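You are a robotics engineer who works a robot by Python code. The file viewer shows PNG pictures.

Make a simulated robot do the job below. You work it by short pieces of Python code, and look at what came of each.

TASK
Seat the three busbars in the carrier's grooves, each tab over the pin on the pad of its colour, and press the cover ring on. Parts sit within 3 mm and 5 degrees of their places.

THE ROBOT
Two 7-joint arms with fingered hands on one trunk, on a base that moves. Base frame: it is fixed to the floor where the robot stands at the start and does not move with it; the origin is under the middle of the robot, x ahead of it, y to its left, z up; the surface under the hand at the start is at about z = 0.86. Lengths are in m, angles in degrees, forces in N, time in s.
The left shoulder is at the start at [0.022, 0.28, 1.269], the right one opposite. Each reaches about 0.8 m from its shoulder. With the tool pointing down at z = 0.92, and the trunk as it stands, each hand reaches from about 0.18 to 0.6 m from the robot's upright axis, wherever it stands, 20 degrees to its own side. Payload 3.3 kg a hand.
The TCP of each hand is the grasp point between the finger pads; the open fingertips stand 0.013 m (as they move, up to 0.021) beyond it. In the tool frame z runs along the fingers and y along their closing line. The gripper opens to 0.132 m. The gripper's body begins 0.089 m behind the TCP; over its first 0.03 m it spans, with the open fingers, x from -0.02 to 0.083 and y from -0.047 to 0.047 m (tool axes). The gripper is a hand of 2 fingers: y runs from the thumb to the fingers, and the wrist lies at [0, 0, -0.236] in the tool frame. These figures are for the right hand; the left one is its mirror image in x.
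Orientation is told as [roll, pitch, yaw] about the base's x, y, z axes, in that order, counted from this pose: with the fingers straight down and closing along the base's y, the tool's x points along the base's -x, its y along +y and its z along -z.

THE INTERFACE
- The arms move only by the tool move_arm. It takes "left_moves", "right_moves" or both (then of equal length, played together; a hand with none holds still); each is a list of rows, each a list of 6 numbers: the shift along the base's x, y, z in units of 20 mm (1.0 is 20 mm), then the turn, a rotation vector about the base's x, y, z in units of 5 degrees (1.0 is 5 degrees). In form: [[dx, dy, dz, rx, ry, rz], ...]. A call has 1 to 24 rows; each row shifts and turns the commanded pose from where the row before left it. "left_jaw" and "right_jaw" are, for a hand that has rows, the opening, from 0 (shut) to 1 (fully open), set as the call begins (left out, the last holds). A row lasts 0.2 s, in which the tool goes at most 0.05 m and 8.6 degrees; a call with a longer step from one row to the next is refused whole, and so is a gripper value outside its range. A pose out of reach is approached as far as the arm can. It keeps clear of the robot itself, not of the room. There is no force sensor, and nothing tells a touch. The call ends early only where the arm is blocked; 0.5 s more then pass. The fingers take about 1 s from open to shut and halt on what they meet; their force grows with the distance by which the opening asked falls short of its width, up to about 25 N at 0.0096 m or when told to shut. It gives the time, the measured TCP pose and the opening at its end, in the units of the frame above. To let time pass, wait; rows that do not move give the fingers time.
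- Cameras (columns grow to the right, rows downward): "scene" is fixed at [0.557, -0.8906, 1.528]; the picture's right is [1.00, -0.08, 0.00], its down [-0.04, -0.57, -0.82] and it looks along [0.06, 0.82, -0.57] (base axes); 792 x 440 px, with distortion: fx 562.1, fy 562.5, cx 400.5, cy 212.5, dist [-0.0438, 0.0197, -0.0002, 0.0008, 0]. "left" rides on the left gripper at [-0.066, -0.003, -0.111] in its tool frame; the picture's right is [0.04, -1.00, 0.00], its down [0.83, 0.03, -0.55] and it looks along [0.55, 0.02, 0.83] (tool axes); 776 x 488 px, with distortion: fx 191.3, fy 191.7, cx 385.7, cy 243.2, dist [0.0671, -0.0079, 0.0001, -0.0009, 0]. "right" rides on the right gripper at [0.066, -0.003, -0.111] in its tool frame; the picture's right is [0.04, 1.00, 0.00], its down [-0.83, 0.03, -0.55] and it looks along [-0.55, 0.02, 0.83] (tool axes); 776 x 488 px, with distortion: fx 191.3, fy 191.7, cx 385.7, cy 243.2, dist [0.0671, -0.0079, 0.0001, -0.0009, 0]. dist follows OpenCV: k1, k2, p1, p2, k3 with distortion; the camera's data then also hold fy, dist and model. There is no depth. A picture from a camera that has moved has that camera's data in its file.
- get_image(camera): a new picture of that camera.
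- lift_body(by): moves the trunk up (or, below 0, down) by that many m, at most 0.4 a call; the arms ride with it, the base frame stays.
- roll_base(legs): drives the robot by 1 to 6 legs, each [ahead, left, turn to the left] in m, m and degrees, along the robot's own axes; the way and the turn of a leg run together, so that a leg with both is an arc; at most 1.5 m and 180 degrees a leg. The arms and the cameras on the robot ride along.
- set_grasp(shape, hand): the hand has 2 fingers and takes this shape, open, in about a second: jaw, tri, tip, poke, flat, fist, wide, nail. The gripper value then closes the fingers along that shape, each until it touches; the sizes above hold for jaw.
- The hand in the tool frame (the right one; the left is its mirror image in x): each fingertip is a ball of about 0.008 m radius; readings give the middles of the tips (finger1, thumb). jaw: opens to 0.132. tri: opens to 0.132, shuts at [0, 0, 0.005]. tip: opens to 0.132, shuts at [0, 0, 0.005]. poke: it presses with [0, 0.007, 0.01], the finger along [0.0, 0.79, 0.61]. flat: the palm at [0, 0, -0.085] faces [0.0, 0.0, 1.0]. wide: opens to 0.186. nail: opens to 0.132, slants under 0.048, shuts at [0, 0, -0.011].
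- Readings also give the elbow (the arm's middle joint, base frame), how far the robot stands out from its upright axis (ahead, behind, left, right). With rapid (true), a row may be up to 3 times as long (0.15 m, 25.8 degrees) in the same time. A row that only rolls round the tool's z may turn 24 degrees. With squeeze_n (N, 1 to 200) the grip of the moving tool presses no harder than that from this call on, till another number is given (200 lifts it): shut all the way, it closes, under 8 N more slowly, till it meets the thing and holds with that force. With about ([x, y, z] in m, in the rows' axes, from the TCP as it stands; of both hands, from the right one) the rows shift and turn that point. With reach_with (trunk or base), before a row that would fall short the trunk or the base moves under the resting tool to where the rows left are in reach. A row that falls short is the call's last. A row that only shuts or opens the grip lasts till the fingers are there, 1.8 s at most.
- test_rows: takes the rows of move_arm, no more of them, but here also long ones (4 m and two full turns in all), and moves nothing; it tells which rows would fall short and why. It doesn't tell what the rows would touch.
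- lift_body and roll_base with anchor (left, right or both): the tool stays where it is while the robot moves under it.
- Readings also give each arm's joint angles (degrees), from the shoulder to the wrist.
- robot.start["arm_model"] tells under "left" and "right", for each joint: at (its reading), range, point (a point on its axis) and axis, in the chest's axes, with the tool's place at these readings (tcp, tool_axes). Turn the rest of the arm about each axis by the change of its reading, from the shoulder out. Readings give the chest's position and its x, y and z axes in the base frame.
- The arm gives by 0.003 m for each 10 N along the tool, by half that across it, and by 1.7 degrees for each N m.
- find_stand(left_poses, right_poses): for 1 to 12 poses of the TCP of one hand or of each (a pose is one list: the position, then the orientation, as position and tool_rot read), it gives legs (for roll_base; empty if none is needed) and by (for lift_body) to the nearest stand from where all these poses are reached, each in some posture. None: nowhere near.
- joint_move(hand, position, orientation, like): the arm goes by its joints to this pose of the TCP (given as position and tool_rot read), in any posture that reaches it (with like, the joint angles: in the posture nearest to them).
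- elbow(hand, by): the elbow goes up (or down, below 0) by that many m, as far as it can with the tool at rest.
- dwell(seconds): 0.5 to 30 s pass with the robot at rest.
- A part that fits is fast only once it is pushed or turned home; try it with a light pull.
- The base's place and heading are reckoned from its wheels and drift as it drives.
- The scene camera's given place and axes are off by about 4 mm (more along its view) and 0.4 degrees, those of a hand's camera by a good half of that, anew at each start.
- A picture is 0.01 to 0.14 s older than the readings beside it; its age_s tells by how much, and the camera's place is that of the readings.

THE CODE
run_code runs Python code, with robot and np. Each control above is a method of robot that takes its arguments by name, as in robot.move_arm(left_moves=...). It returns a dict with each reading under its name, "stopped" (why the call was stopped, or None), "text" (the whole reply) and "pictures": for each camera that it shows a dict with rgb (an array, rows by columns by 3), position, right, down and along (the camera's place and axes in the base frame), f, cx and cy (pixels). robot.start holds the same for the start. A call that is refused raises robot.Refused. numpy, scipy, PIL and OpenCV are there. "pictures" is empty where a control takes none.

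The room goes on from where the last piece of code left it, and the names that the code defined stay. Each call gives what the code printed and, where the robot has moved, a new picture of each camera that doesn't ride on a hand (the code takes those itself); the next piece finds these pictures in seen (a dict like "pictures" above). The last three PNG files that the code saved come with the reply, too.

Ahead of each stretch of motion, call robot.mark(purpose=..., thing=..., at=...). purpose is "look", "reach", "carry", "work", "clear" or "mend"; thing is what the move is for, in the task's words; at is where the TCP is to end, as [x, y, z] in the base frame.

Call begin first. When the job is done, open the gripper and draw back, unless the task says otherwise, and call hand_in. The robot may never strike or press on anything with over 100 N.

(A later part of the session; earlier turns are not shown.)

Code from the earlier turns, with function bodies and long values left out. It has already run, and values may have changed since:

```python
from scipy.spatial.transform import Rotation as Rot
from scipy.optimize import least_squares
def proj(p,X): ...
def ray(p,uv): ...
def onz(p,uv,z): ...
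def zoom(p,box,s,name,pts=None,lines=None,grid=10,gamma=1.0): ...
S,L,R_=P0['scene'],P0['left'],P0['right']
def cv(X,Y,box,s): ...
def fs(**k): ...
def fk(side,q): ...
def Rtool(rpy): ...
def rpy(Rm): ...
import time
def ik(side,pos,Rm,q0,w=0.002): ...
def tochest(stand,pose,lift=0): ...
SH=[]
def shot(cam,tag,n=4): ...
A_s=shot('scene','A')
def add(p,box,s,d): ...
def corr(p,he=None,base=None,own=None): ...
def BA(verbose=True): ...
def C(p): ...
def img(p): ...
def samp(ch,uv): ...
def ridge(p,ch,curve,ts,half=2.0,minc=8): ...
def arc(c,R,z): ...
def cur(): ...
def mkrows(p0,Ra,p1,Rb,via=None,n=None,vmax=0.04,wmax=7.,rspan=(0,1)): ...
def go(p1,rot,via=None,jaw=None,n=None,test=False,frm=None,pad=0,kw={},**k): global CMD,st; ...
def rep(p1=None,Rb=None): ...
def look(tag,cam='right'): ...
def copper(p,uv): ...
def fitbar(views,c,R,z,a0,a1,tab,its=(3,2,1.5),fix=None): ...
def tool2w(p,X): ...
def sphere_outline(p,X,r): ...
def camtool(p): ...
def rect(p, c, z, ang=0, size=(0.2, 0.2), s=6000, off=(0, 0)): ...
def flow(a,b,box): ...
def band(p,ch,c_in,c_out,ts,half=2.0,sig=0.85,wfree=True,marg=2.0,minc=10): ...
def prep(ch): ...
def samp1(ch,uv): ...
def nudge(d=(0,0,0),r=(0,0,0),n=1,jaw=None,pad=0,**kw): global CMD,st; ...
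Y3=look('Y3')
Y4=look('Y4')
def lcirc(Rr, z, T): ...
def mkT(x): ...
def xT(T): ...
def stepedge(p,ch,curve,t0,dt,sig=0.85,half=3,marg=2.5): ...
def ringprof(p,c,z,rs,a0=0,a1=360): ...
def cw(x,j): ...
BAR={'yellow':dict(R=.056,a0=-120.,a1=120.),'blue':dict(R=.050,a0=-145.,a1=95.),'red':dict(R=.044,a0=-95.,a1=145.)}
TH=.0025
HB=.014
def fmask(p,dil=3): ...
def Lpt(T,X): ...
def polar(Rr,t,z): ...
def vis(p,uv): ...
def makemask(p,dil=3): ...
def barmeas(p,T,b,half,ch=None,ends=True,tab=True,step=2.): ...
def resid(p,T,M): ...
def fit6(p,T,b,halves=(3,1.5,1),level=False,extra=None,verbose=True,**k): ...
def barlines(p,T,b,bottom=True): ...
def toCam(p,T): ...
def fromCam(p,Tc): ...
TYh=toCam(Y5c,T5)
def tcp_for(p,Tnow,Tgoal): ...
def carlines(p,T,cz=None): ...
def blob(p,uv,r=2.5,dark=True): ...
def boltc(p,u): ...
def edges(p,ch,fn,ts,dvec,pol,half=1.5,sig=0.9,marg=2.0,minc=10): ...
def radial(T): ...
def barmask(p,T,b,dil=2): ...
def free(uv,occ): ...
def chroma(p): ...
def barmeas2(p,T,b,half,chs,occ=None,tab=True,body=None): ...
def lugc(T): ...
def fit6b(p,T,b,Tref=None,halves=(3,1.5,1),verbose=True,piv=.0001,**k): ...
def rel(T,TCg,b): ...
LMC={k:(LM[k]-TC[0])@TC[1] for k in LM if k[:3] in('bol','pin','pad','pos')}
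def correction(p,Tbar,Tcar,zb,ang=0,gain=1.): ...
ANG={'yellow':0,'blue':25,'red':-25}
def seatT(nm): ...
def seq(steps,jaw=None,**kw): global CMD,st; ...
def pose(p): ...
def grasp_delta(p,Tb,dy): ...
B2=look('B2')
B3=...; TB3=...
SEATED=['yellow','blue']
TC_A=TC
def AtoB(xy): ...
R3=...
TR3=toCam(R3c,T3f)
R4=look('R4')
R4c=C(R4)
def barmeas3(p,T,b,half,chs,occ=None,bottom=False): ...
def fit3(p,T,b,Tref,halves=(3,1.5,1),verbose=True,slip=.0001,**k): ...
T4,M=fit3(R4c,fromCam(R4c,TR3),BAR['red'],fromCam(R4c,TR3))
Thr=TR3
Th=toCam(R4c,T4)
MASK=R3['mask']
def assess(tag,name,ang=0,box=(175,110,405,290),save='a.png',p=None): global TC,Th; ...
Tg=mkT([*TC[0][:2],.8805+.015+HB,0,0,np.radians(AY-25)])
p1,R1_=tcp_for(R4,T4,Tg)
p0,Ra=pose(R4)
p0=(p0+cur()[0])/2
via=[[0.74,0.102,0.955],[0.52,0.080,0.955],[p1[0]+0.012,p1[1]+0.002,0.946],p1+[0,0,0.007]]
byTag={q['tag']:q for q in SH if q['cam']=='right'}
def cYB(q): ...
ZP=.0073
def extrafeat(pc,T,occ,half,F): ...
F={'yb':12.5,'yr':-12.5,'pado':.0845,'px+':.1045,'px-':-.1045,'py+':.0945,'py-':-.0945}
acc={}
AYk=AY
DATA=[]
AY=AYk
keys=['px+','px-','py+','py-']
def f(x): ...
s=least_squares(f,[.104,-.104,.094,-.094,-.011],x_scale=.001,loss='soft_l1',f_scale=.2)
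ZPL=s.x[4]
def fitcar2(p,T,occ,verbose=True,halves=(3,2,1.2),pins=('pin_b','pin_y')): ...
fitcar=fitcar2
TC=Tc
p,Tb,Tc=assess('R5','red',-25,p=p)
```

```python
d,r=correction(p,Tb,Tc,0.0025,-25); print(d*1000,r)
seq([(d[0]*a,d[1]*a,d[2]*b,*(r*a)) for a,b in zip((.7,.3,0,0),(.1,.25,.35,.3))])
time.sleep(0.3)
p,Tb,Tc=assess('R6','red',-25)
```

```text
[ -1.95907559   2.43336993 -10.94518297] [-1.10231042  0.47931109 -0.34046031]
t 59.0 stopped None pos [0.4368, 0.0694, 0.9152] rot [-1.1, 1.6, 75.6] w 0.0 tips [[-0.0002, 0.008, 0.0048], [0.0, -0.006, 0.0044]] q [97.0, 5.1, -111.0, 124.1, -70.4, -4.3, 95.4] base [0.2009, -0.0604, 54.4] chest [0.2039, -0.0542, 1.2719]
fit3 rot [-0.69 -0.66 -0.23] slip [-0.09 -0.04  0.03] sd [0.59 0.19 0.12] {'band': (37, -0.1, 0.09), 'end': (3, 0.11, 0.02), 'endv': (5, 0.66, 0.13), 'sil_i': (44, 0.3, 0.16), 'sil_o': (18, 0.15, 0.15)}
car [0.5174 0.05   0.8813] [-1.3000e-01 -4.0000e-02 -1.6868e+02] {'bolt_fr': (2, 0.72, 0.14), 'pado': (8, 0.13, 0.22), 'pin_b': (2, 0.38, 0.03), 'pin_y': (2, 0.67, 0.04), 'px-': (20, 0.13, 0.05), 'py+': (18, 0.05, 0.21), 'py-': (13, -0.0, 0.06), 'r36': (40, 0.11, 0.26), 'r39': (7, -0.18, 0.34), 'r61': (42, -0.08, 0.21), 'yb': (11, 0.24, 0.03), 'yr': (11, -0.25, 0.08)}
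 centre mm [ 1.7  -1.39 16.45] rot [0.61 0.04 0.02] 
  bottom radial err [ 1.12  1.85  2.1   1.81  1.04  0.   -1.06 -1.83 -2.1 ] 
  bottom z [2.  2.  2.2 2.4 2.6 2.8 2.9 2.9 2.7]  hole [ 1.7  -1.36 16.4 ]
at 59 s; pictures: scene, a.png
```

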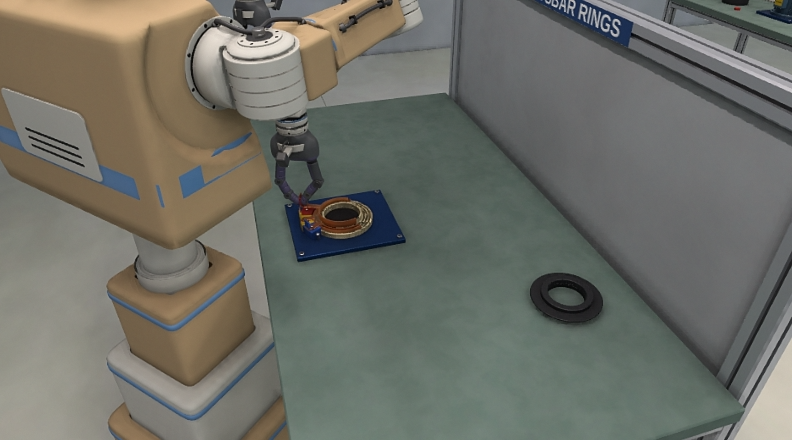

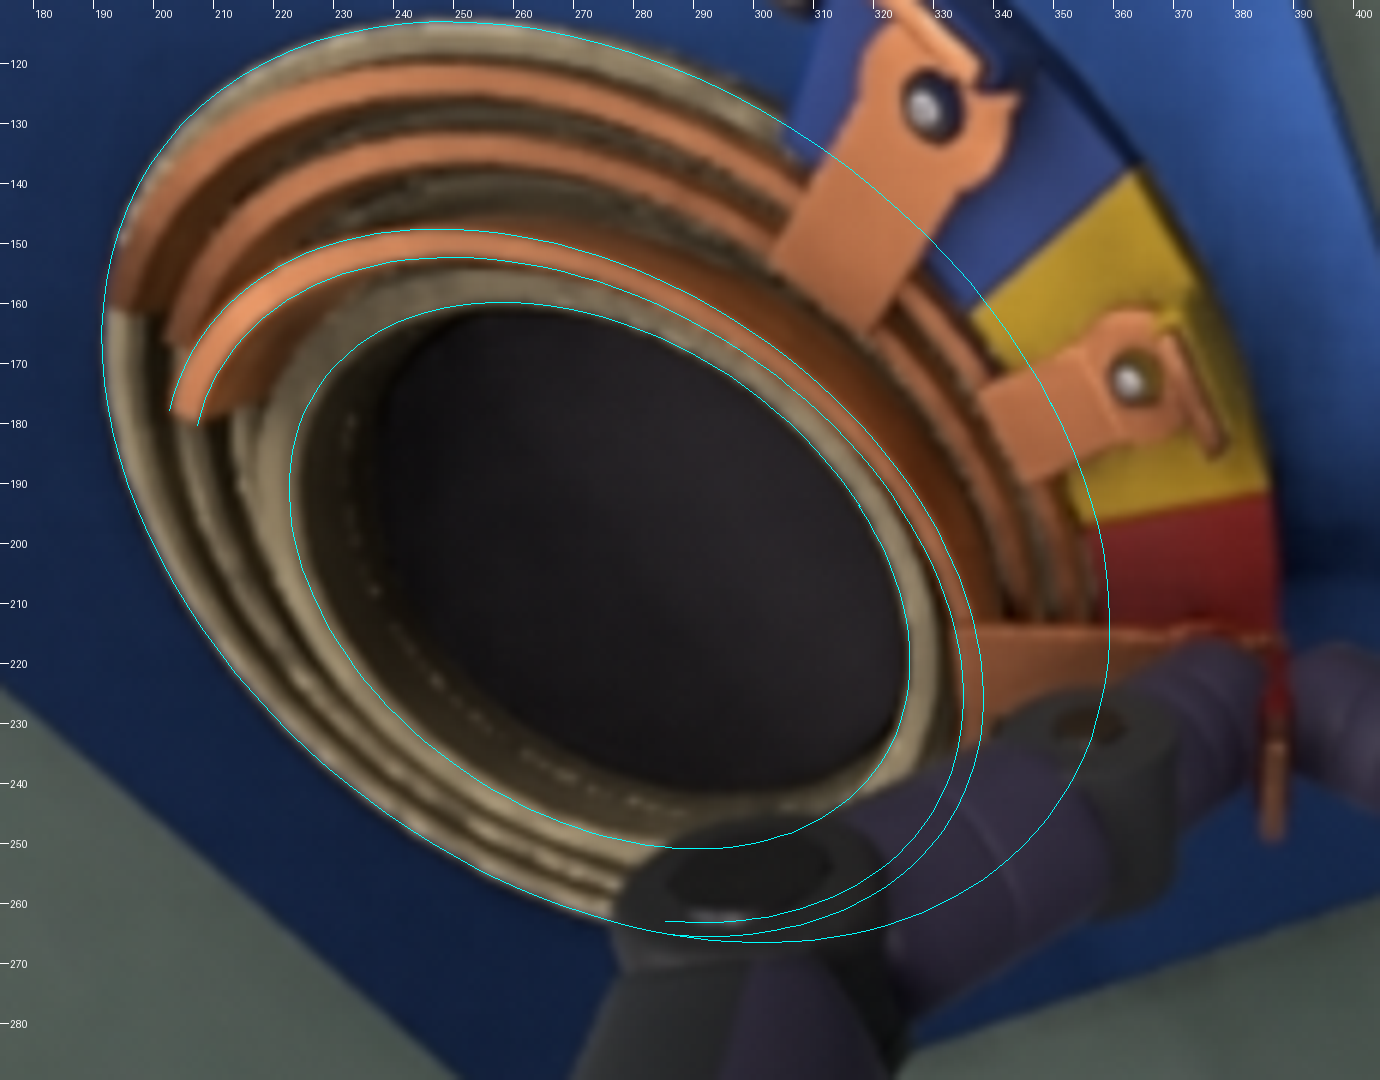

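```python
TC=Tc
d,r=correction(p,Tb,Tc,0.0014,-25); print(d*1000,r)
dl=-(Tb[0]-Tc[0]); dl[2]=0; print(dl*1000)
seq([(dl[0]*.75,dl[1]*.75,-0.0008)])
p,Tb,Tc=assess('R7','red',-25)
```

```text
[ 1.29763007 -1.90559255 -1.01764708] [ 0.59776971 -0.10430444 -0.02432486]
[ 1.30634415 -1.71830812  0.        ]
t 59.4 stopped None pos [0.4401, 0.0691, 0.915] rot [-1.0, 1.6, 75.6] w 0.0 tips [[-0.0002, 0.008, 0.0048], [0.0, -0.006, 0.0044]] q [97.0, 5.5, -111.2, 124.4, -70.3, -4.6, 95.4] base [0.2009, -0.0604, 54.4] chest [0.204, -0.0543, 1.2719]
fit3 rot [-0.89 -0.47 -0.27] slip [-0.07 -0.05  0.02] sd [0.7  0.22 0.14] {'band': (29, -0.04, 0.1), 'end': (3, 0.28, 0.01), 'endv': (5, 0.53, 0.11), 'sil_i': (43, 0.15, 0.15), 'sil_o': (18, 0.06, 0.45)}
car [0.5177 0.05   0.8813] [-3.0000e-02  8.0000e-02 -1.6854e+02] {'bolt_fr': (2, 0.77, 0.03), 'pado': (8, 0.14, 0.16), 'pin_b': (2, 0.4, 0.01), 'pin_y': (2, 0.59, 0.03), 'px-': (20, 0.11, 0.06), 'py+': (18, -0.04, 0.21), 'py-': (12, -0.05, 0.07), 'r36': (36, 0.13, 0.29), 'r39': (12, 0.1, 0.57), 'r61': (38, -0.09, 0.27), 'yb': (11, 0.22, 0.03), 'yr': (12, -0.27, 0.09)}
 centre mm [-0.02 -0.26 16.19] rot [ 0.35  0.15 -0.03] 
  bottom radial err [ 0.18  0.14  0.06 -0.04 -0.13 -0.18 -0.18 -0.14 -0.06] 
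  bottom z [1.9 1.9 1.9 2.1 2.2 2.3 2.4 2.5 2.4]  hole [-0.02 -0.3  16.  ]
at 59 s; pictures: scene, a.png
```

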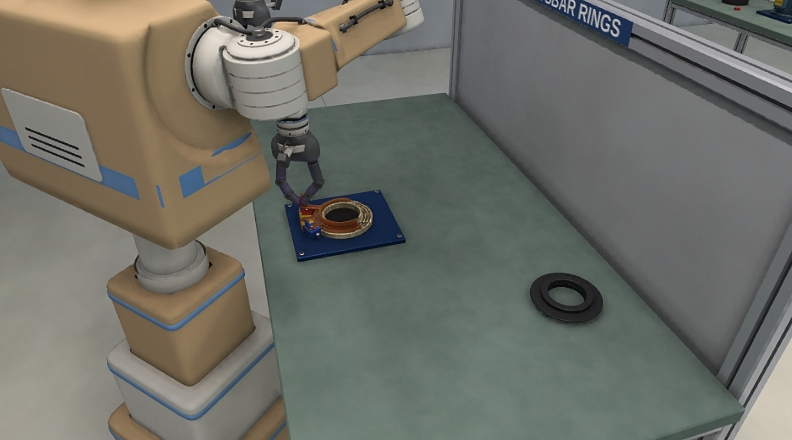

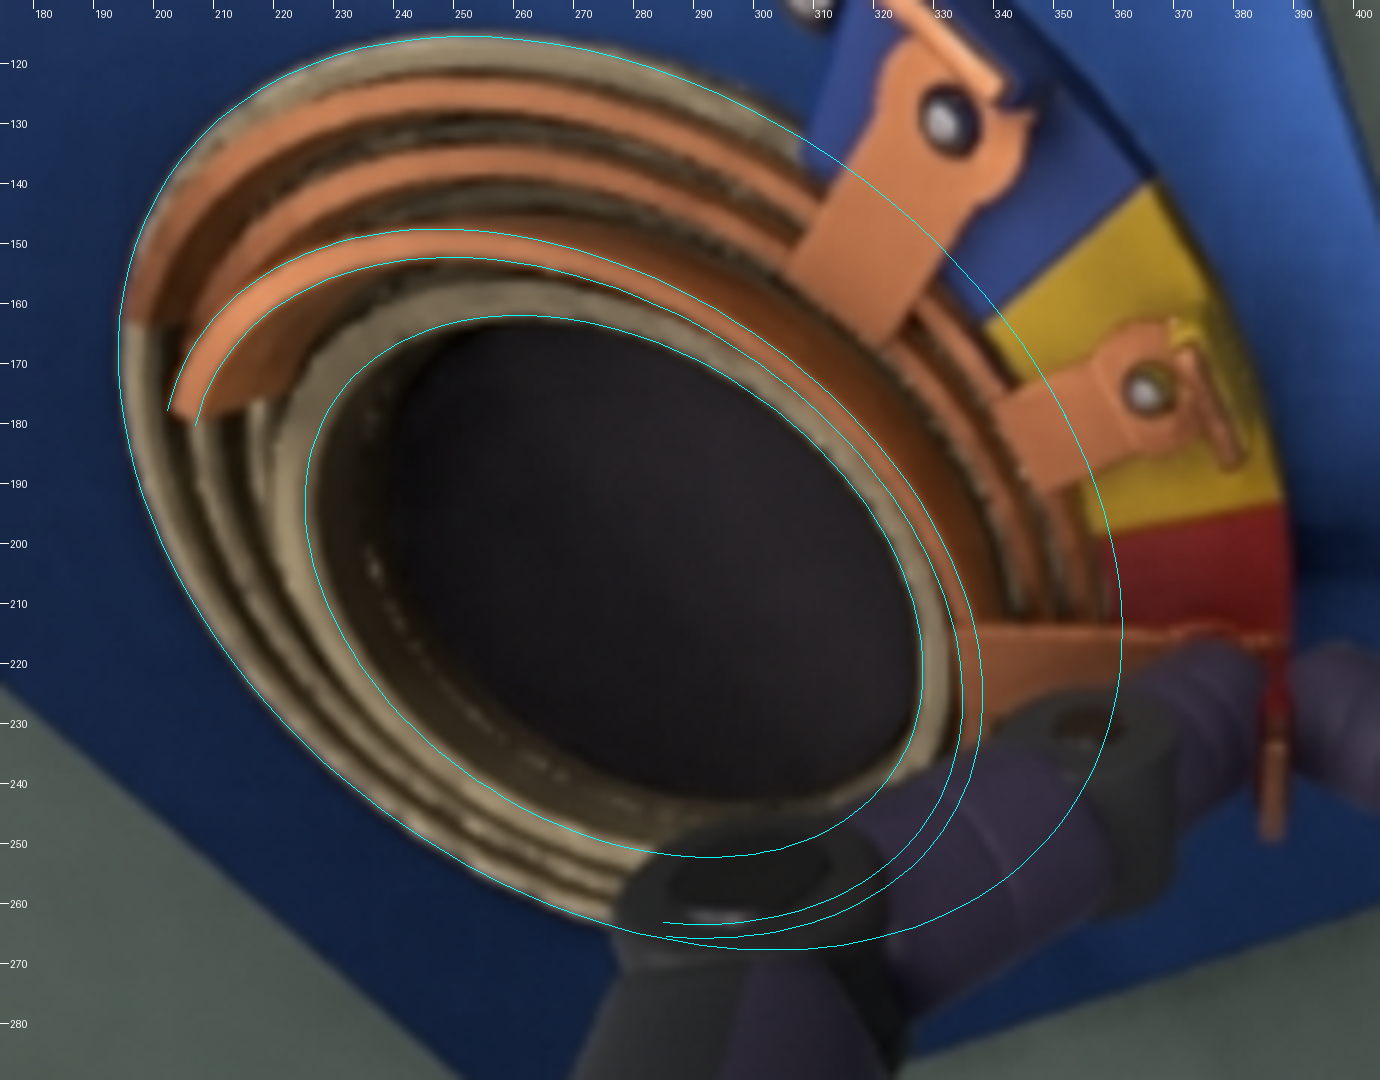

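```python
TC=Tc
seq([(0,-0.0001,-0.0013),(0,0,-0.002),(0,0,-0.002)])
p,Tb,Tc=assess('R8','red',-25)
```

```text
t 60.5 stopped None pos [0.4387, 0.068, 0.9106] rot [-1.1, 1.5, 75.7] w 0.0 tips [[-0.0002, 0.008, 0.0048], [0.0, -0.006, 0.0044]] q [96.4, 5.4, -111.6, 124.0, -70.2, -5.2, 95.0] base [0.2009, -0.0604, 54.4] chest [0.2039, -0.0543, 1.2719]
fit3 rot [-0.27 -0.89 -0.15] slip [-0.11 -0.05  0.03] sd [0.52 0.18 0.11] {'band': (58, -0.07, 0.07), 'end': (3, 0.16, 0.03), 'endv': (5, 0.57, 0.08), 'sil_i': (44, 0.44, 0.18), 'sil_o': (17, 0.18, 0.19)}
car [0.517  0.0509 0.8794] [-1.3000e-01 -1.0000e-02 -1.6865e+02] {'bolt_fr': (2, 0.77, 0.14), 'pado': (8, 0.28, 0.19), 'pin_b': (2, 0.39, 0.06), 'pin_y': (2, 0.78, 0.05), 'px-': (20, 0.13, 0.06), 'py+': (18, -0.07, 0.33), 'py-': (13, -0.05, 0.08), 'r36': (44, 0.01, 0.24), 'r39': (16, 0.2, 0.33), 'r54': (1, -0.26, 0.0), 'r61': (37, -0.11, 0.26), 'yb': (12, 0.2, 0.04), 'yr': (12, -0.19, 0.08)}
 centre mm [ 0.22 -0.37 11.85] rot [ 0.99 -0.3   0.14] 
  bottom radial err [ 0.1   0.24  0.31  0.3   0.21  0.06 -0.11 -0.24 -0.31] 
  bottom z [-2.9 -2.7 -2.4 -2.  -1.6 -1.4 -1.4 -1.6 -1.9]  hole [ 0.22 -0.19 12.24]
at 60 s; pictures: scene, a.png
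```

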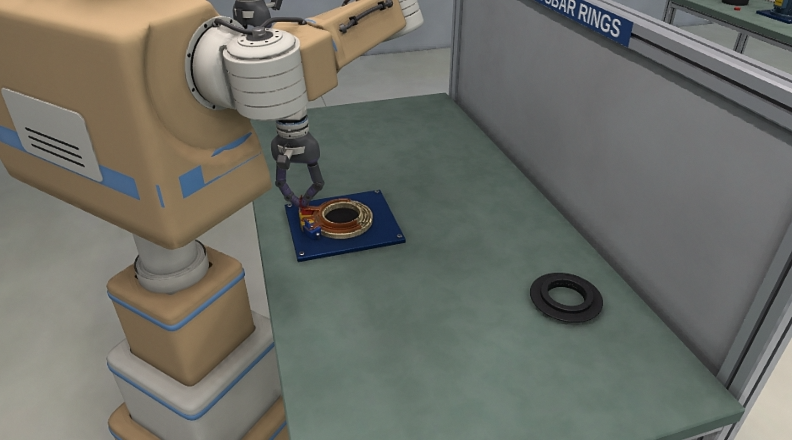

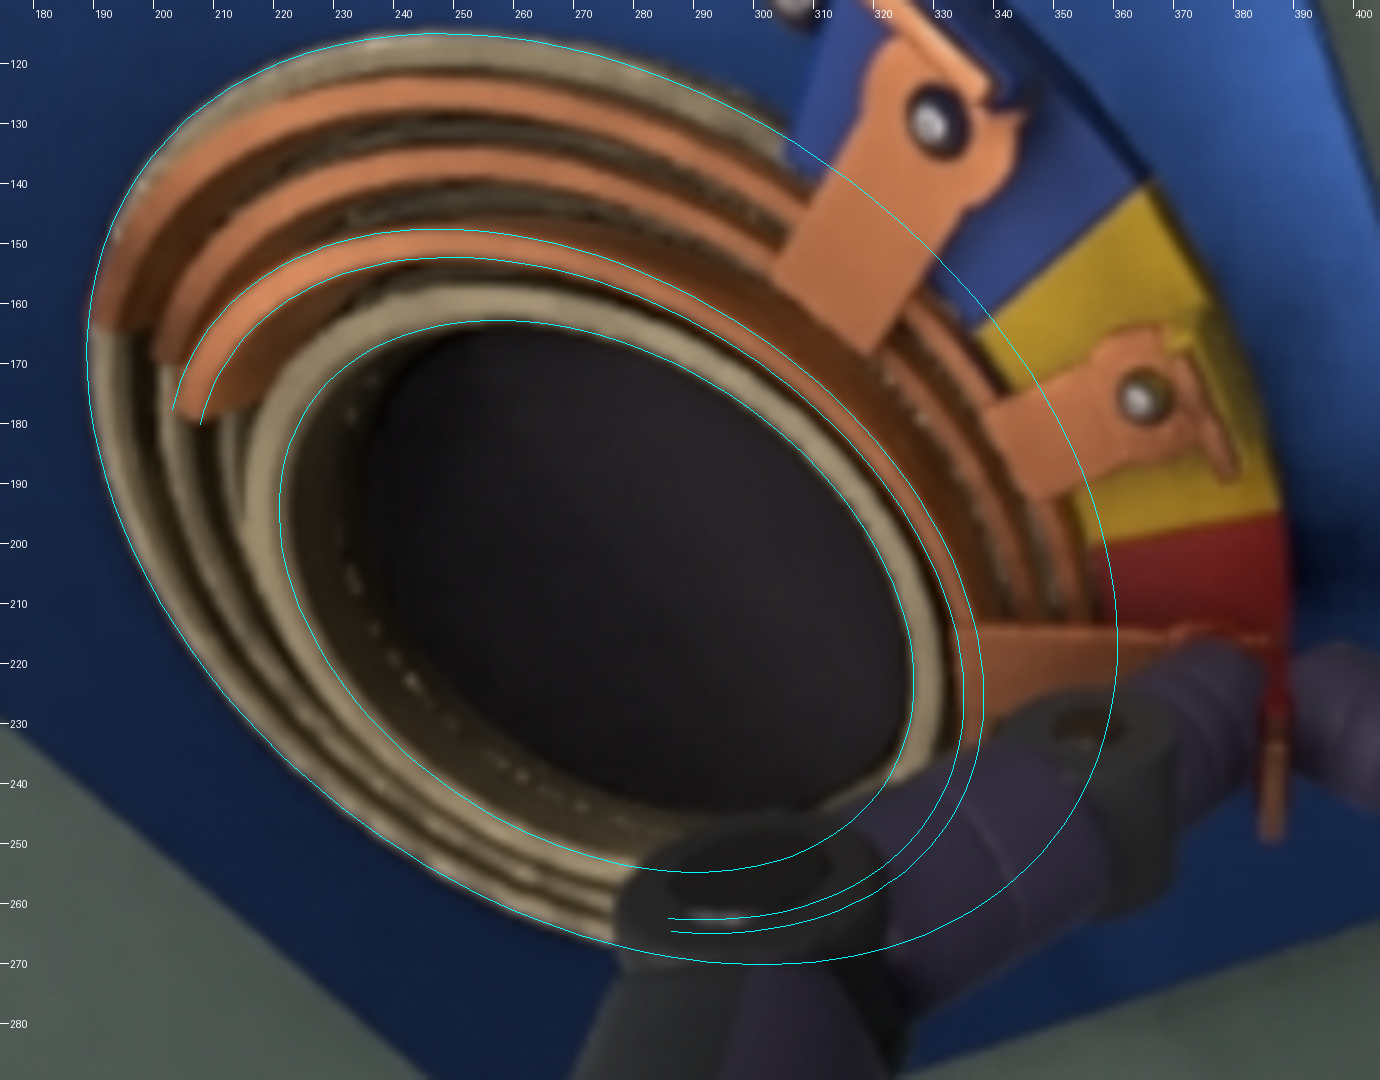

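```python
TC=Tc
seq([(0,0,-0.002),(0,0,-0.0022),(0,0,-0.0018)])
p,Tb,Tc=assess('R9','red',-25)
```

```text
t 61.2 stopped None pos [0.4383, 0.0685, 0.9058] rot [-1.0, 1.7, 75.6] w 0.0 tips [[-0.0002, 0.008, 0.0048], [-0.0001, -0.0049, 0.0042]] q [95.5, 5.1, -112.2, 123.3, -70.1, -6.0, 94.6] base [0.2009, -0.0605, 54.4] chest [0.2039, -0.0546, 1.2721]
fit3 rot [ 0.4  -0.18 -0.13] slip [-0.09 -0.05  0.03] sd [0.48 0.17 0.1 ] {'band': (58, -0.03, 0.07), 'end': (3, 0.13, 0.01), 'endv': (5, 0.78, 0.38), 'sil_i': (44, 0.19, 0.1), 'sil_o': (17, 0.12, 0.13)}
car [0.517  0.0514 0.8801] [-1.600e-01  1.000e-02 -1.687e+02] {'bolt_fr': (2, 0.67, 0.11), 'pado': (8, 0.39, 0.21), 'pin_b': (2, 0.68, 0.13), 'pin_y': (2, 0.81, 0.11), 'px-': (19, 0.19, 0.04), 'py+': (17, 0.01, 0.39), 'py-': (13, 0.02, 0.06), 'r36': (42, 0.02, 0.2), 'r39': (45, -0.01, 0.2), 'r54': (3, -0.26, 0.11), 'r61': (41, -0.09, 0.26), 'yb': (11, 0.24, 0.06), 'yr': (12, -0.16, 0.08)}
 centre mm [ 0.06 -0.19  7.65] rot [1.67 0.49 0.17] 
  bottom radial err [-0.23 -0.24 -0.18 -0.08  0.04  0.14  0.2   0.2   0.16] 
  bottom z [-7.6 -7.7 -7.4 -6.8 -6.1 -5.5 -5.1 -5.  -5.3]  hole [0.06 0.03 7.03]
at 61 s; pictures: scene, a.png
```

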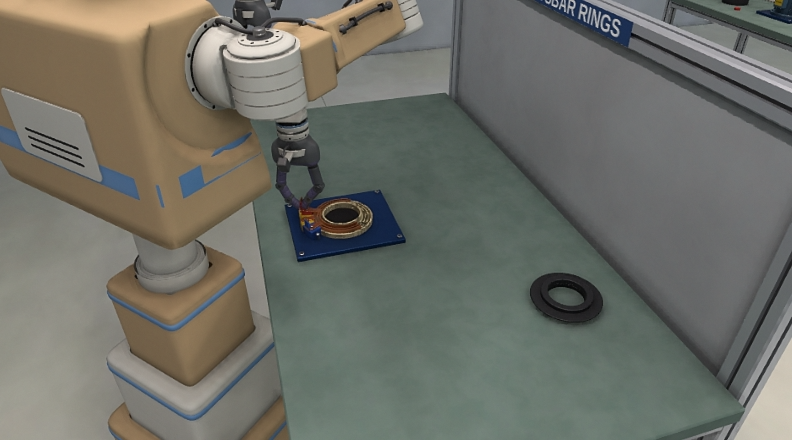

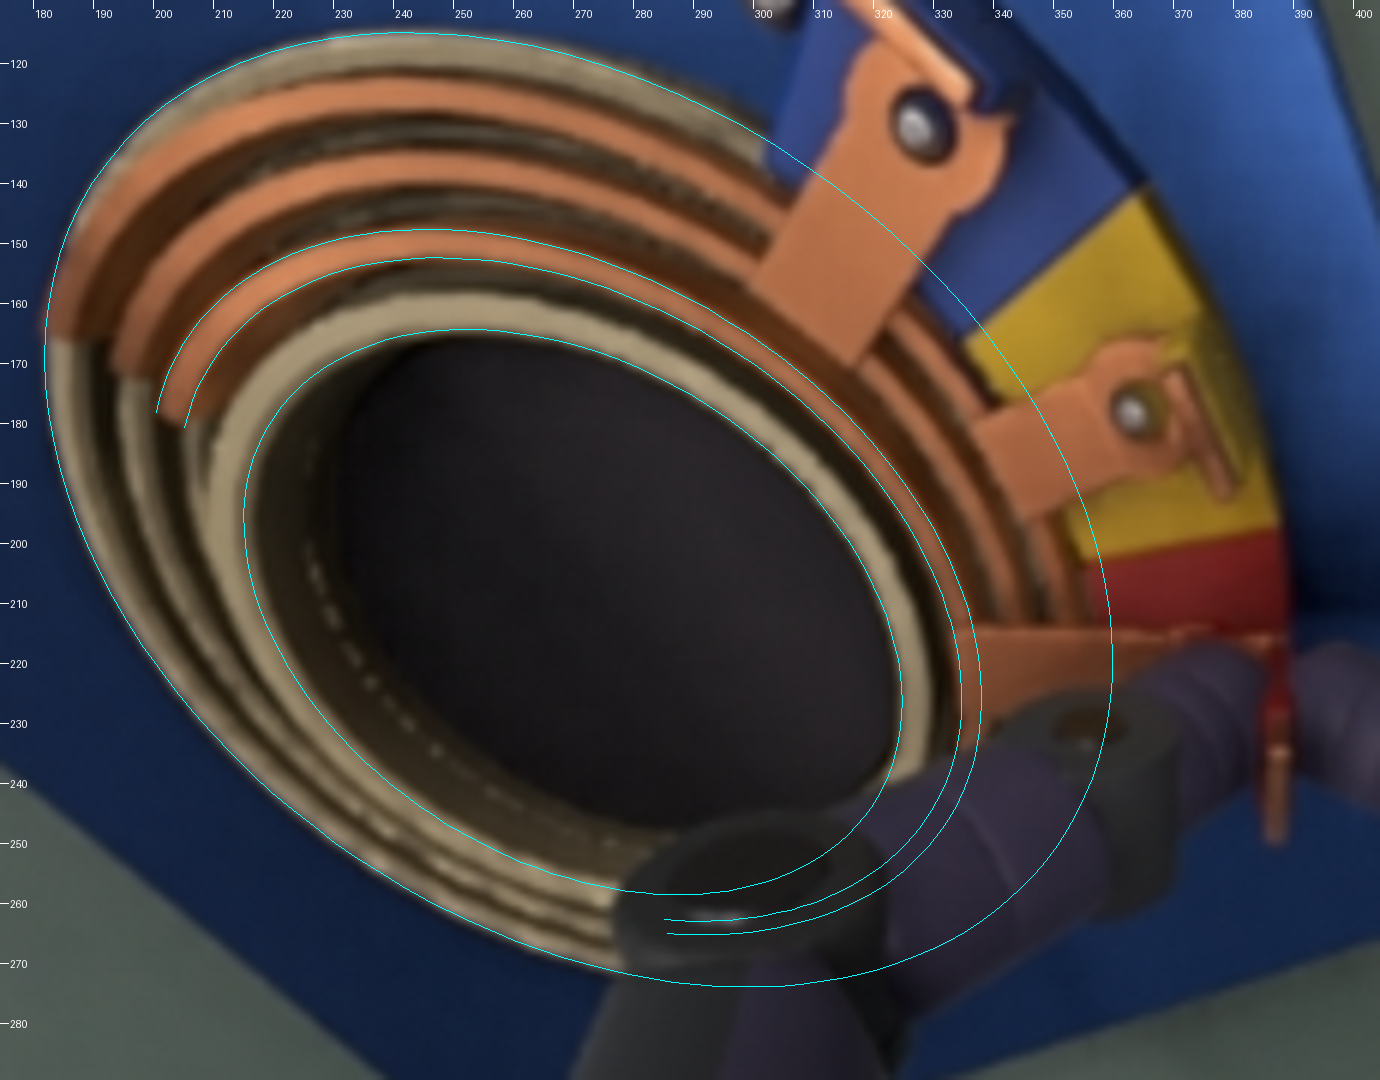

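```python
TC=Tc
robot.mark(purpose='clear',thing='red busbar',at=[0.44,0.068,0.95])
seq([(0,0,0)],jaw=0.22)
R10=look('R10'); R10['mask']=Y3['mask']|B2['mask']; pc=C(R10); SEATED=['yellow','blue','red']
occ=R10['mask'].copy()
for nm in SEATED: occ|=barmask(pc,seatT(nm),BAR[nm],2)
Tc=fitcar(pc,TC,occ)
for nm in SEATED:
    Ts=(Lpt(Tc,[0,0,.007])[0],Tc[1]@Rot.from_euler('z',ANG[nm],degrees=True).as_matrix()); b=BAR[nm]
    ts=np.radians(np.arange(45,116,5.)-ANG[nm])
    B=band(pc,prep(img(pc)[...,0]),lcirc(b['R']-TH/2,0,Ts),lcirc(b['R']+TH/2,0,Ts),ts,2,wfree=False)
    X=(onz(pc,B[:,1:3],Ts[0][2])-Ts[0])@Ts[1]; print(nm,((np.hypot(X[:,0],X[:,1])-b['R'])*1000).round(1))
zoom(R10,(170,95,420,295),6,'a.png',lines=[l for nm in SEATED for l in barlines(pc,(Lpt(Tc,[0,0,.007])[0],Tc[1]@Rot.from_euler('z',ANG[nm],degrees=True).as_matrix()),BAR[nm],False)[2:]])
```

```text
t 62.5 stopped None pos [0.4385, 0.0699, 0.9045] rot [-1.0, 1.7, 75.6] w 0.0298 tips [[0.0003, 0.0225, 0.0051], [0.0001, -0.0237, 0.0046]] q [95.2, 5.0, -112.4, 123.1, -70.0, -6.3, 94.5] base [0.2009, -0.0604, 54.4] chest [0.2039, -0.0543, 1.272]
car [0.5177 0.0512 0.8814] [-1.9000e-01  1.0000e-01 -1.6867e+02] {'bolt_fr': (2, 0.74, 0.18), 'pado': (8, 0.38, 0.21), 'pin_b': (2, 0.49, 0.19), 'pin_y': (2, 0.61, 0.18), 'px-': (17, 0.08, 0.05), 'py+': (17, 0.04, 0.5), 'py-': (17, -0.04, 0.07), 'r36': (36, -0.04, 0.19), 'r39': (39, -0.0, 0.23), 'r54': (3, -0.05, 0.05), 'r61': (36, -0.05, 0.21), 'yb': (11, 0.23, 0.04), 'yr': (12, -0.13, 0.08)}
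yellow [ 0.4  0.3  0.3  0.2  0.  -0.1 -0.2 -0.3 -0.3 -0.5 -0.6 -0.5 -0.4 -0.8
 -1. ]
blue [ 0.4  0.5  0.4  0.4  0.3  0.1  0.  -0.1 -0.1 -0.1 -0.3 -0.4 -0.5 -0.6
 -0.6]
red [ 0.3  0.2  0.1  0.   0.1 -0.1 -0.2 -0.3 -0.4 -0.4 -0.5 -0.5 -0.6 -0.7
 -0.8]
at 62 s; pictures: scene, a.png
```

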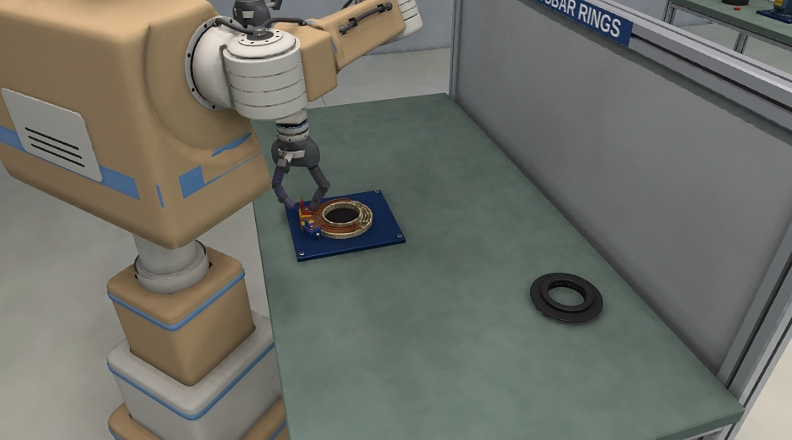

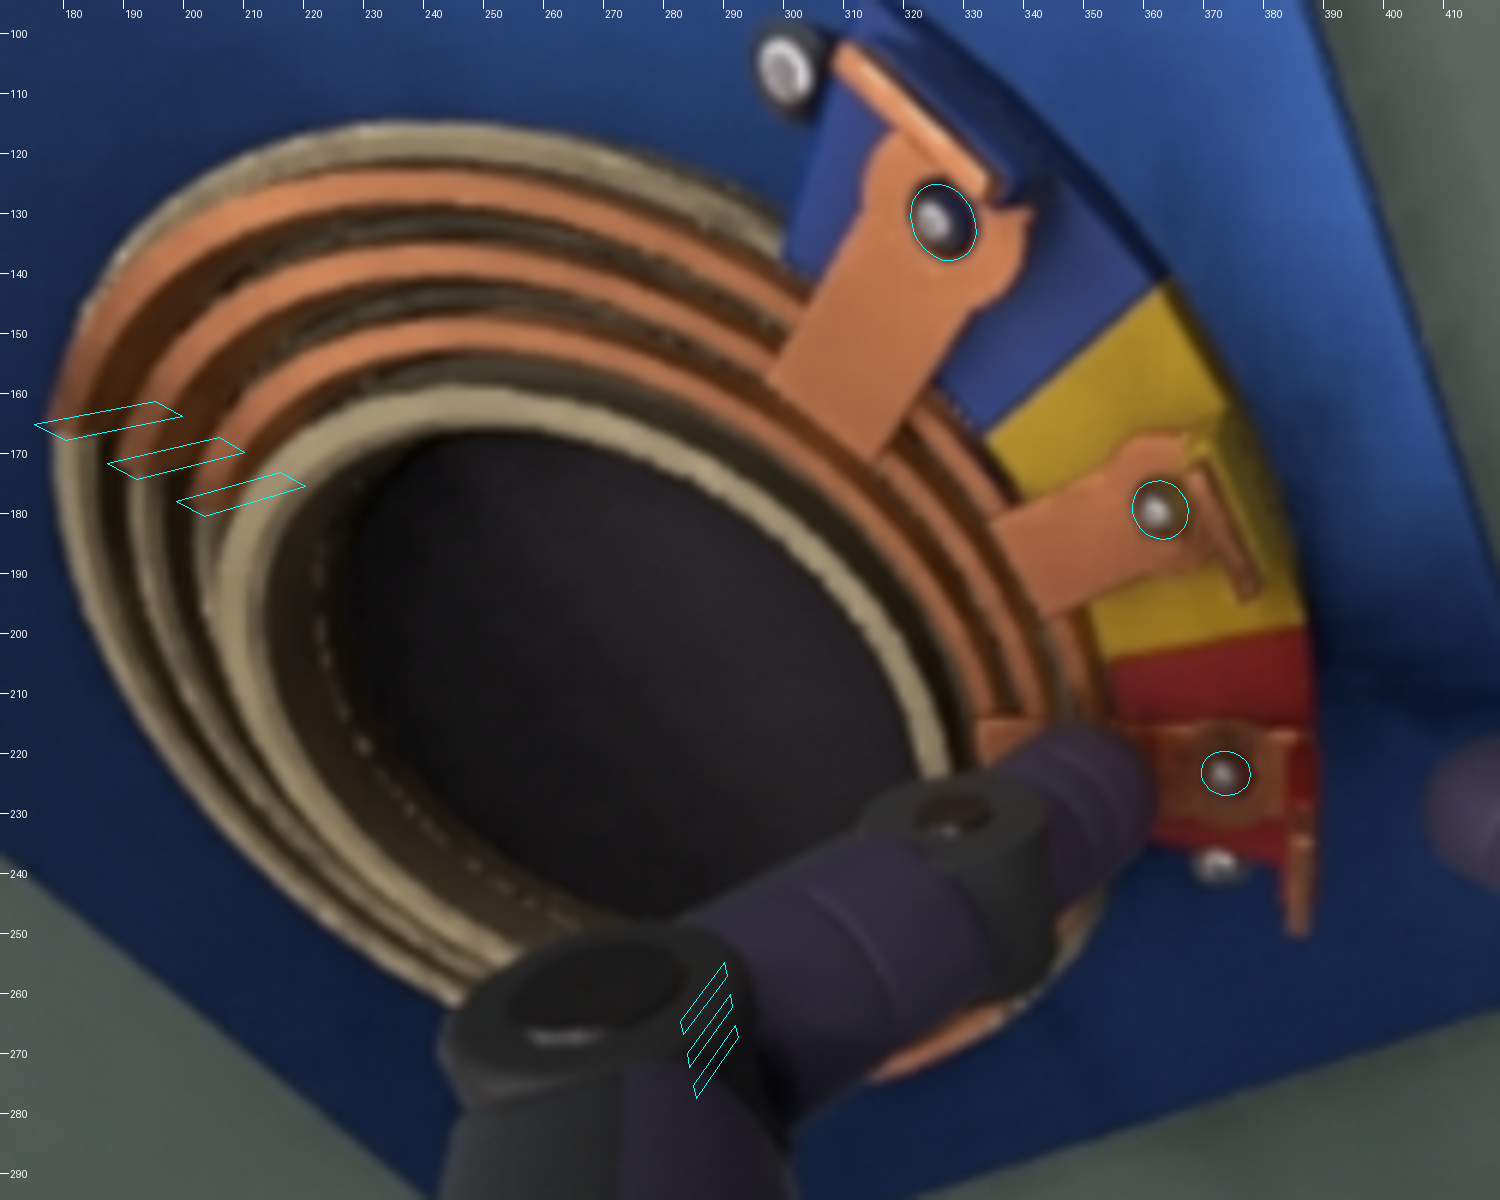

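```python
TCB=Tc
cc0=np.array([.8983,-.204])
ims=[]
for tg in ['Y2','B1','B2']:
    q=byTag[tg]; u=proj(C(q),[[*cc0,.87]])[0]; print(tg,u)
zoom(byTag['Y2'],(335,295,455,380),12,'a.png',gamma=.55)
zoom(byTag['B1'],(40,235,220,335),8,'b.png',gamma=.55)
zoom(A_s,(520,265,612,330),14,'c.png',gamma=.55)
```

```text
Y2 [389.92556123 341.25069871]
B1 [137.686106   288.66244559]
B2 [ 99.31453411 312.65380375]
at 62 s; pictures: a.png, b.png, c.png
```

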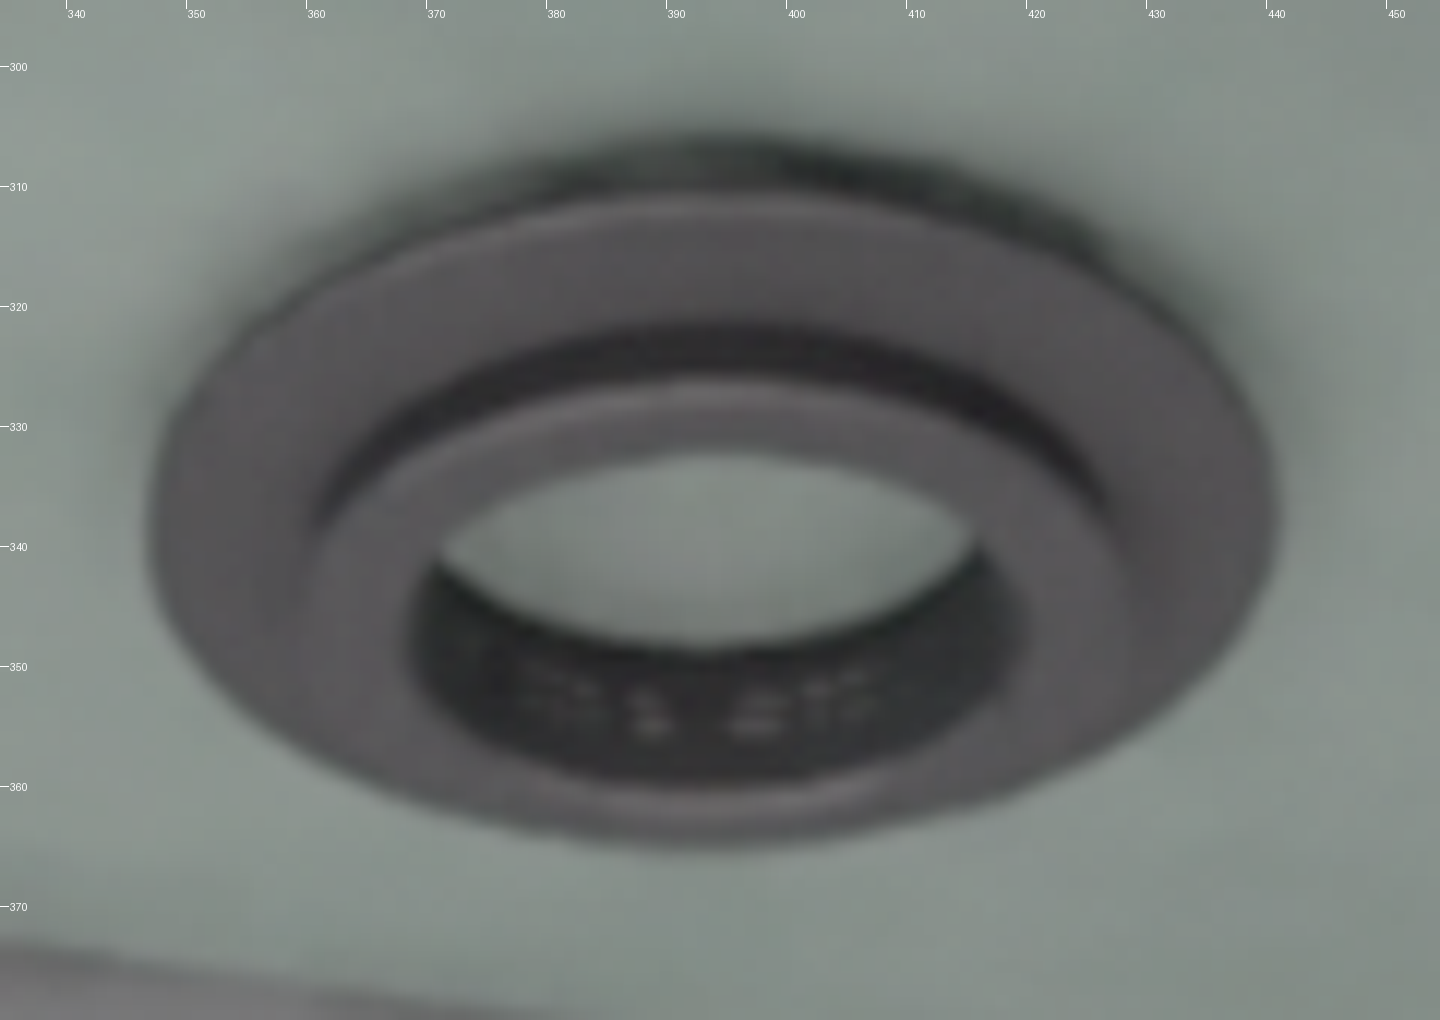

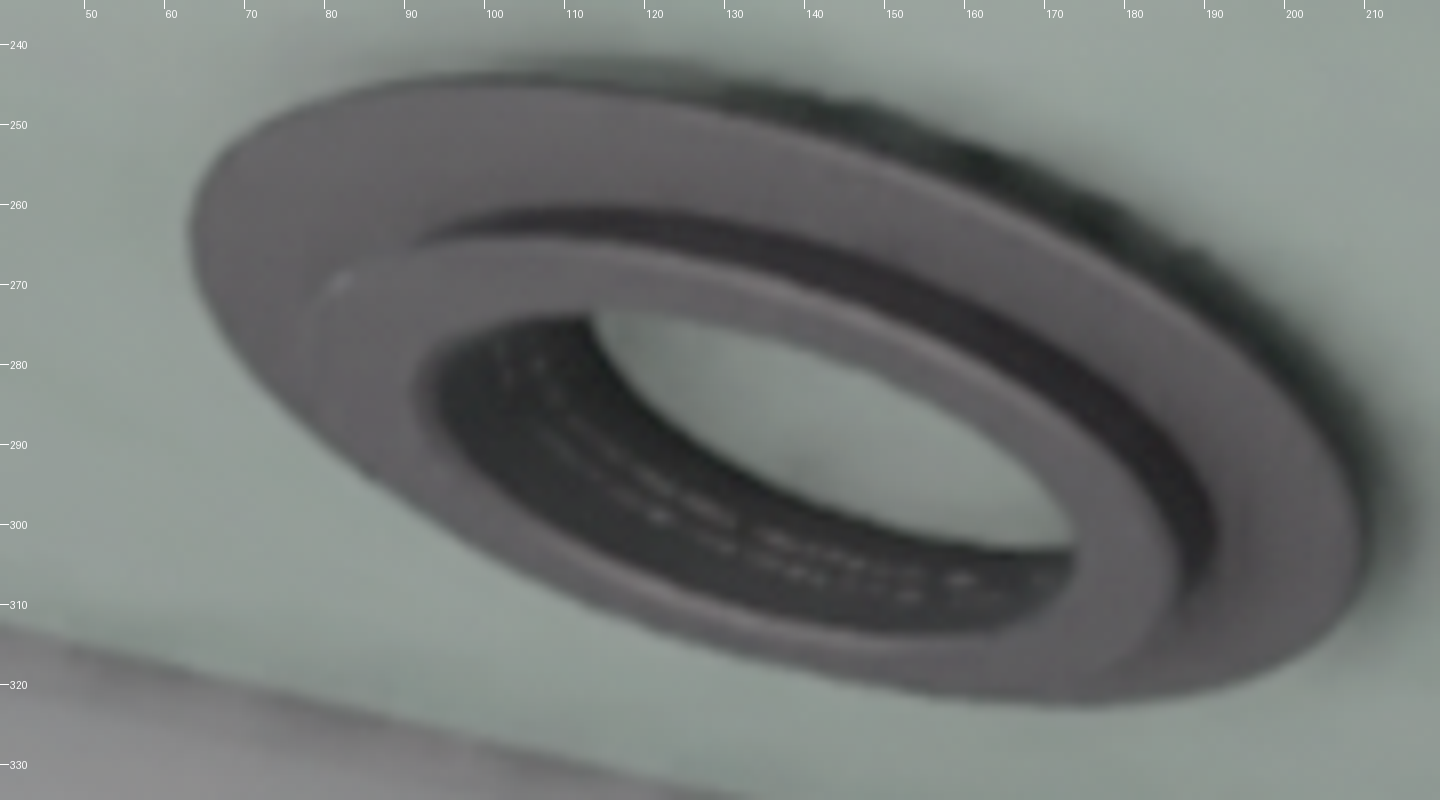

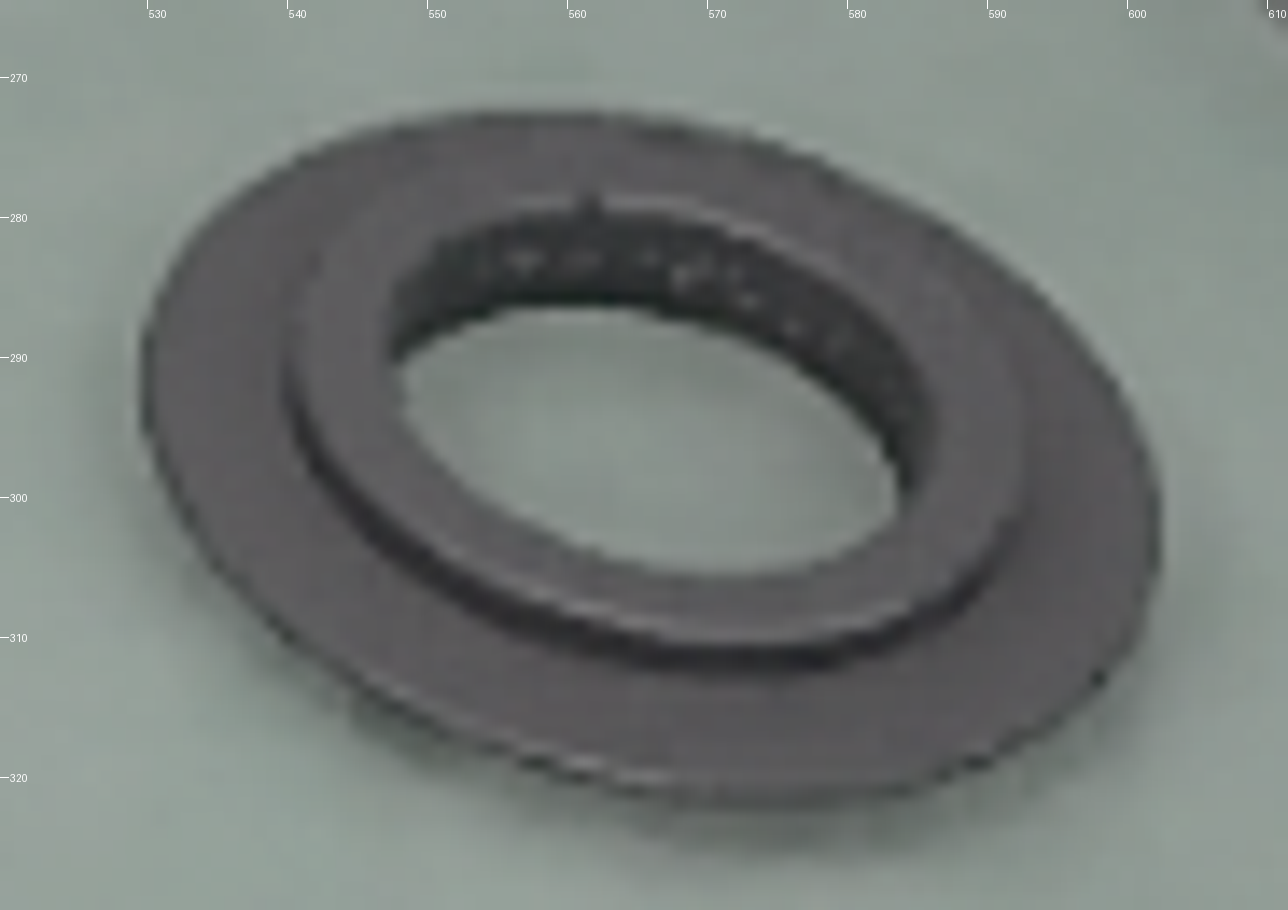

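```python
V=[(C(byTag['Y2']),(335,295),12,{
 'fl':[(147,520),(200,375),(300,288),(450,225),(720,195),(1000,230),(1200,340),(1283,520),(1200,685),(1000,800),(700,853),(400,805),(220,690)],
 'cb':[(330,480),(420,395),(560,340),(720,322),(900,345),(1050,420),(1110,510)],
 'ct':[(350,510),(450,435),(580,393),(720,380),(880,400),(1020,455)],
 'it':[(440,555),(520,500),(620,465),(720,452),(850,470),(950,512),(1015,630),(960,725),(850,770),(700,787),(560,765),(440,700),(410,630)],
 'ib':[(450,570),(520,612),(600,638),(700,648),(820,630),(920,590),(965,550)]}),
 (C(byTag['B1']),(40,235),8,{
 'fl':[(187,230),(240,135),(350,90),(500,75),(750,110),(1000,200),(1200,312),(1330,440),(1365,545),(1300,650),(1100,708),(850,680),(600,608),(400,500),(250,370)],
 'cb':[(450,225),(600,205),(750,230),(900,283),(1050,360),(1170,450),(1215,530)],
 'ct':[(440,245),(560,238),(700,262),(850,312),(1000,385),(1120,480),(1178,560)],
 'it':[(590,312),(700,325),(850,368),(980,432),(1065,510),(1075,570),(1000,625),(880,636),(720,600),(560,520),(450,440),(425,380),(480,330)],
 'ib':[(592,330),(630,400),(720,470),(850,520),(960,545),(1060,549)]}),
 (C(S),(520,265),14,{
 'fl':[(140,390),(190,250),(330,148),(540,108),(800,152),(1020,272),(1135,410),(1162,540),(1100,690),(960,772),(780,803),(520,768),(300,650),(180,520)],
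 'cb':[(290,400),(350,515),(480,610),(620,660),(760,677),(900,645),(990,575)],
 'it':[(392,320),(450,240),(600,208),(750,245),(880,325),(935,420),(890,520),(740,575),(580,545),(440,460)],
 'ib':[(400,360),(480,320),(600,306),(740,342),(850,420),(895,490)]})]
names=['fl','cb','ct','it','ib']
def f(x):
    c=x[:2]; Rf,Rc,Ri,zf,zt_,zb=x[2:8]; r=[]
    G={'fl':(Rf,zf-.0007),'cb':(Rc,zf),'ct':(Rc,zt_),'it':(Ri,zt_),'ib':(Ri,zb)}
    for j,(pc,bx,s,D) in enumerate(V):
        cj=c+x[8+2*j:10+2*j]
        for k,pts in D.items():
            X=onz(pc,[cv(a,b,bx,s) for a,b in pts],G[k][1]); r+=list((np.hypot(*(X[:,:2]-cj).T)-G[k][0])/.0004)
    return np.r_[r,x[8:]/.001]
s=least_squares(f,[.898,-.204,.0615,.044,.0325,.87,.878,.86,0,0,0,0,0,0],x_scale=.001); print((s.x*1000).round(1),s.fun.std())
COV=s.x[:8].copy()
```

```text
[ 8.968e+02 -2.006e+02  6.160e+01  4.270e+01  3.200e+01  8.706e+02
  8.774e+02  8.624e+02 -1.100e+00  6.000e-01 -4.000e-01  1.400e+00
  1.500e+00 -2.000e+00] 1.9998708623863115
at 62 s; pictures: none, as the robot has not moved
```

```python
p0,Ra=cur()
go(p0+[0.02,-0.004,0.044],[0,0,72],via=[p0+[0,0,0.02]],frm=(p0,Ra),vmax=0.02,rspan=(0.3,1))
R11=look('R11')
cvB=np.array([.8955,-.2077])
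robot.mark(purpose='reach',thing='cover ring',at=[*cvB,0.884])
p0,Ra=cur(); p1=np.r_[cvB,0.915]
via=[[0.66,-0.025,0.948],p1+[-0.04,0.035,0.018]]
go(p1,[0,0,11.5],via=via,frm=(p0,Ra),test=True,vmax=0.04)
go(p1,[0,0,11.5],via=via,frm=(p0,Ra),vmax=0.04,jaw=0.77)
time.sleep(0.6)
C1=look('C1'); zoom(C1,(200,80,570,340),4,'a.png',grid=20,gamma=.7); zoom(R11,(200,80,500,300),5,'b.png',grid=20)
```

```text
t 63.6 stopped None pos [0.4586, 0.0648, 0.9479] rot [-0.1, -0.3, 72.0] w 0.0292 tips [[0.0003, 0.0225, 0.0051], [-0.0001, -0.0231, 0.0049]] q [101.7, 11.8, -107.6, 130.6, -71.6, -1.9, 99.1] base [0.2009, -0.0604, 54.4] chest [0.2042, -0.0545, 1.2719]
   err mm [ 0.1 -1.1 -0.6] deg [ 0.25 -0.19 -0.  ]
19 every row is in reach
right fingertips at the last pose, as now bent (base frame): [[0.891, -0.185, 0.91], [0.9, -0.23, 0.91]]
t 68.5 stopped None pos [0.8962, -0.2078, 0.9133] rot [0.3, 0.4, 11.6] w 0.1013 tips [[-0.0003, 0.0591, 0.0067], [-0.0005, -0.0597, 0.0049]] q [97.8, 78.0, -117.5, 64.7, -72.0, 10.1, 30.8] base [0.2009, -0.0604, 54.4] chest [0.2081, -0.0564, 1.2792]
   err mm [ 0.7 -0.1 -1.7] deg [0.21 0.45 0.1 ]
at 69 s; pictures: scene, a.png, b.png
```

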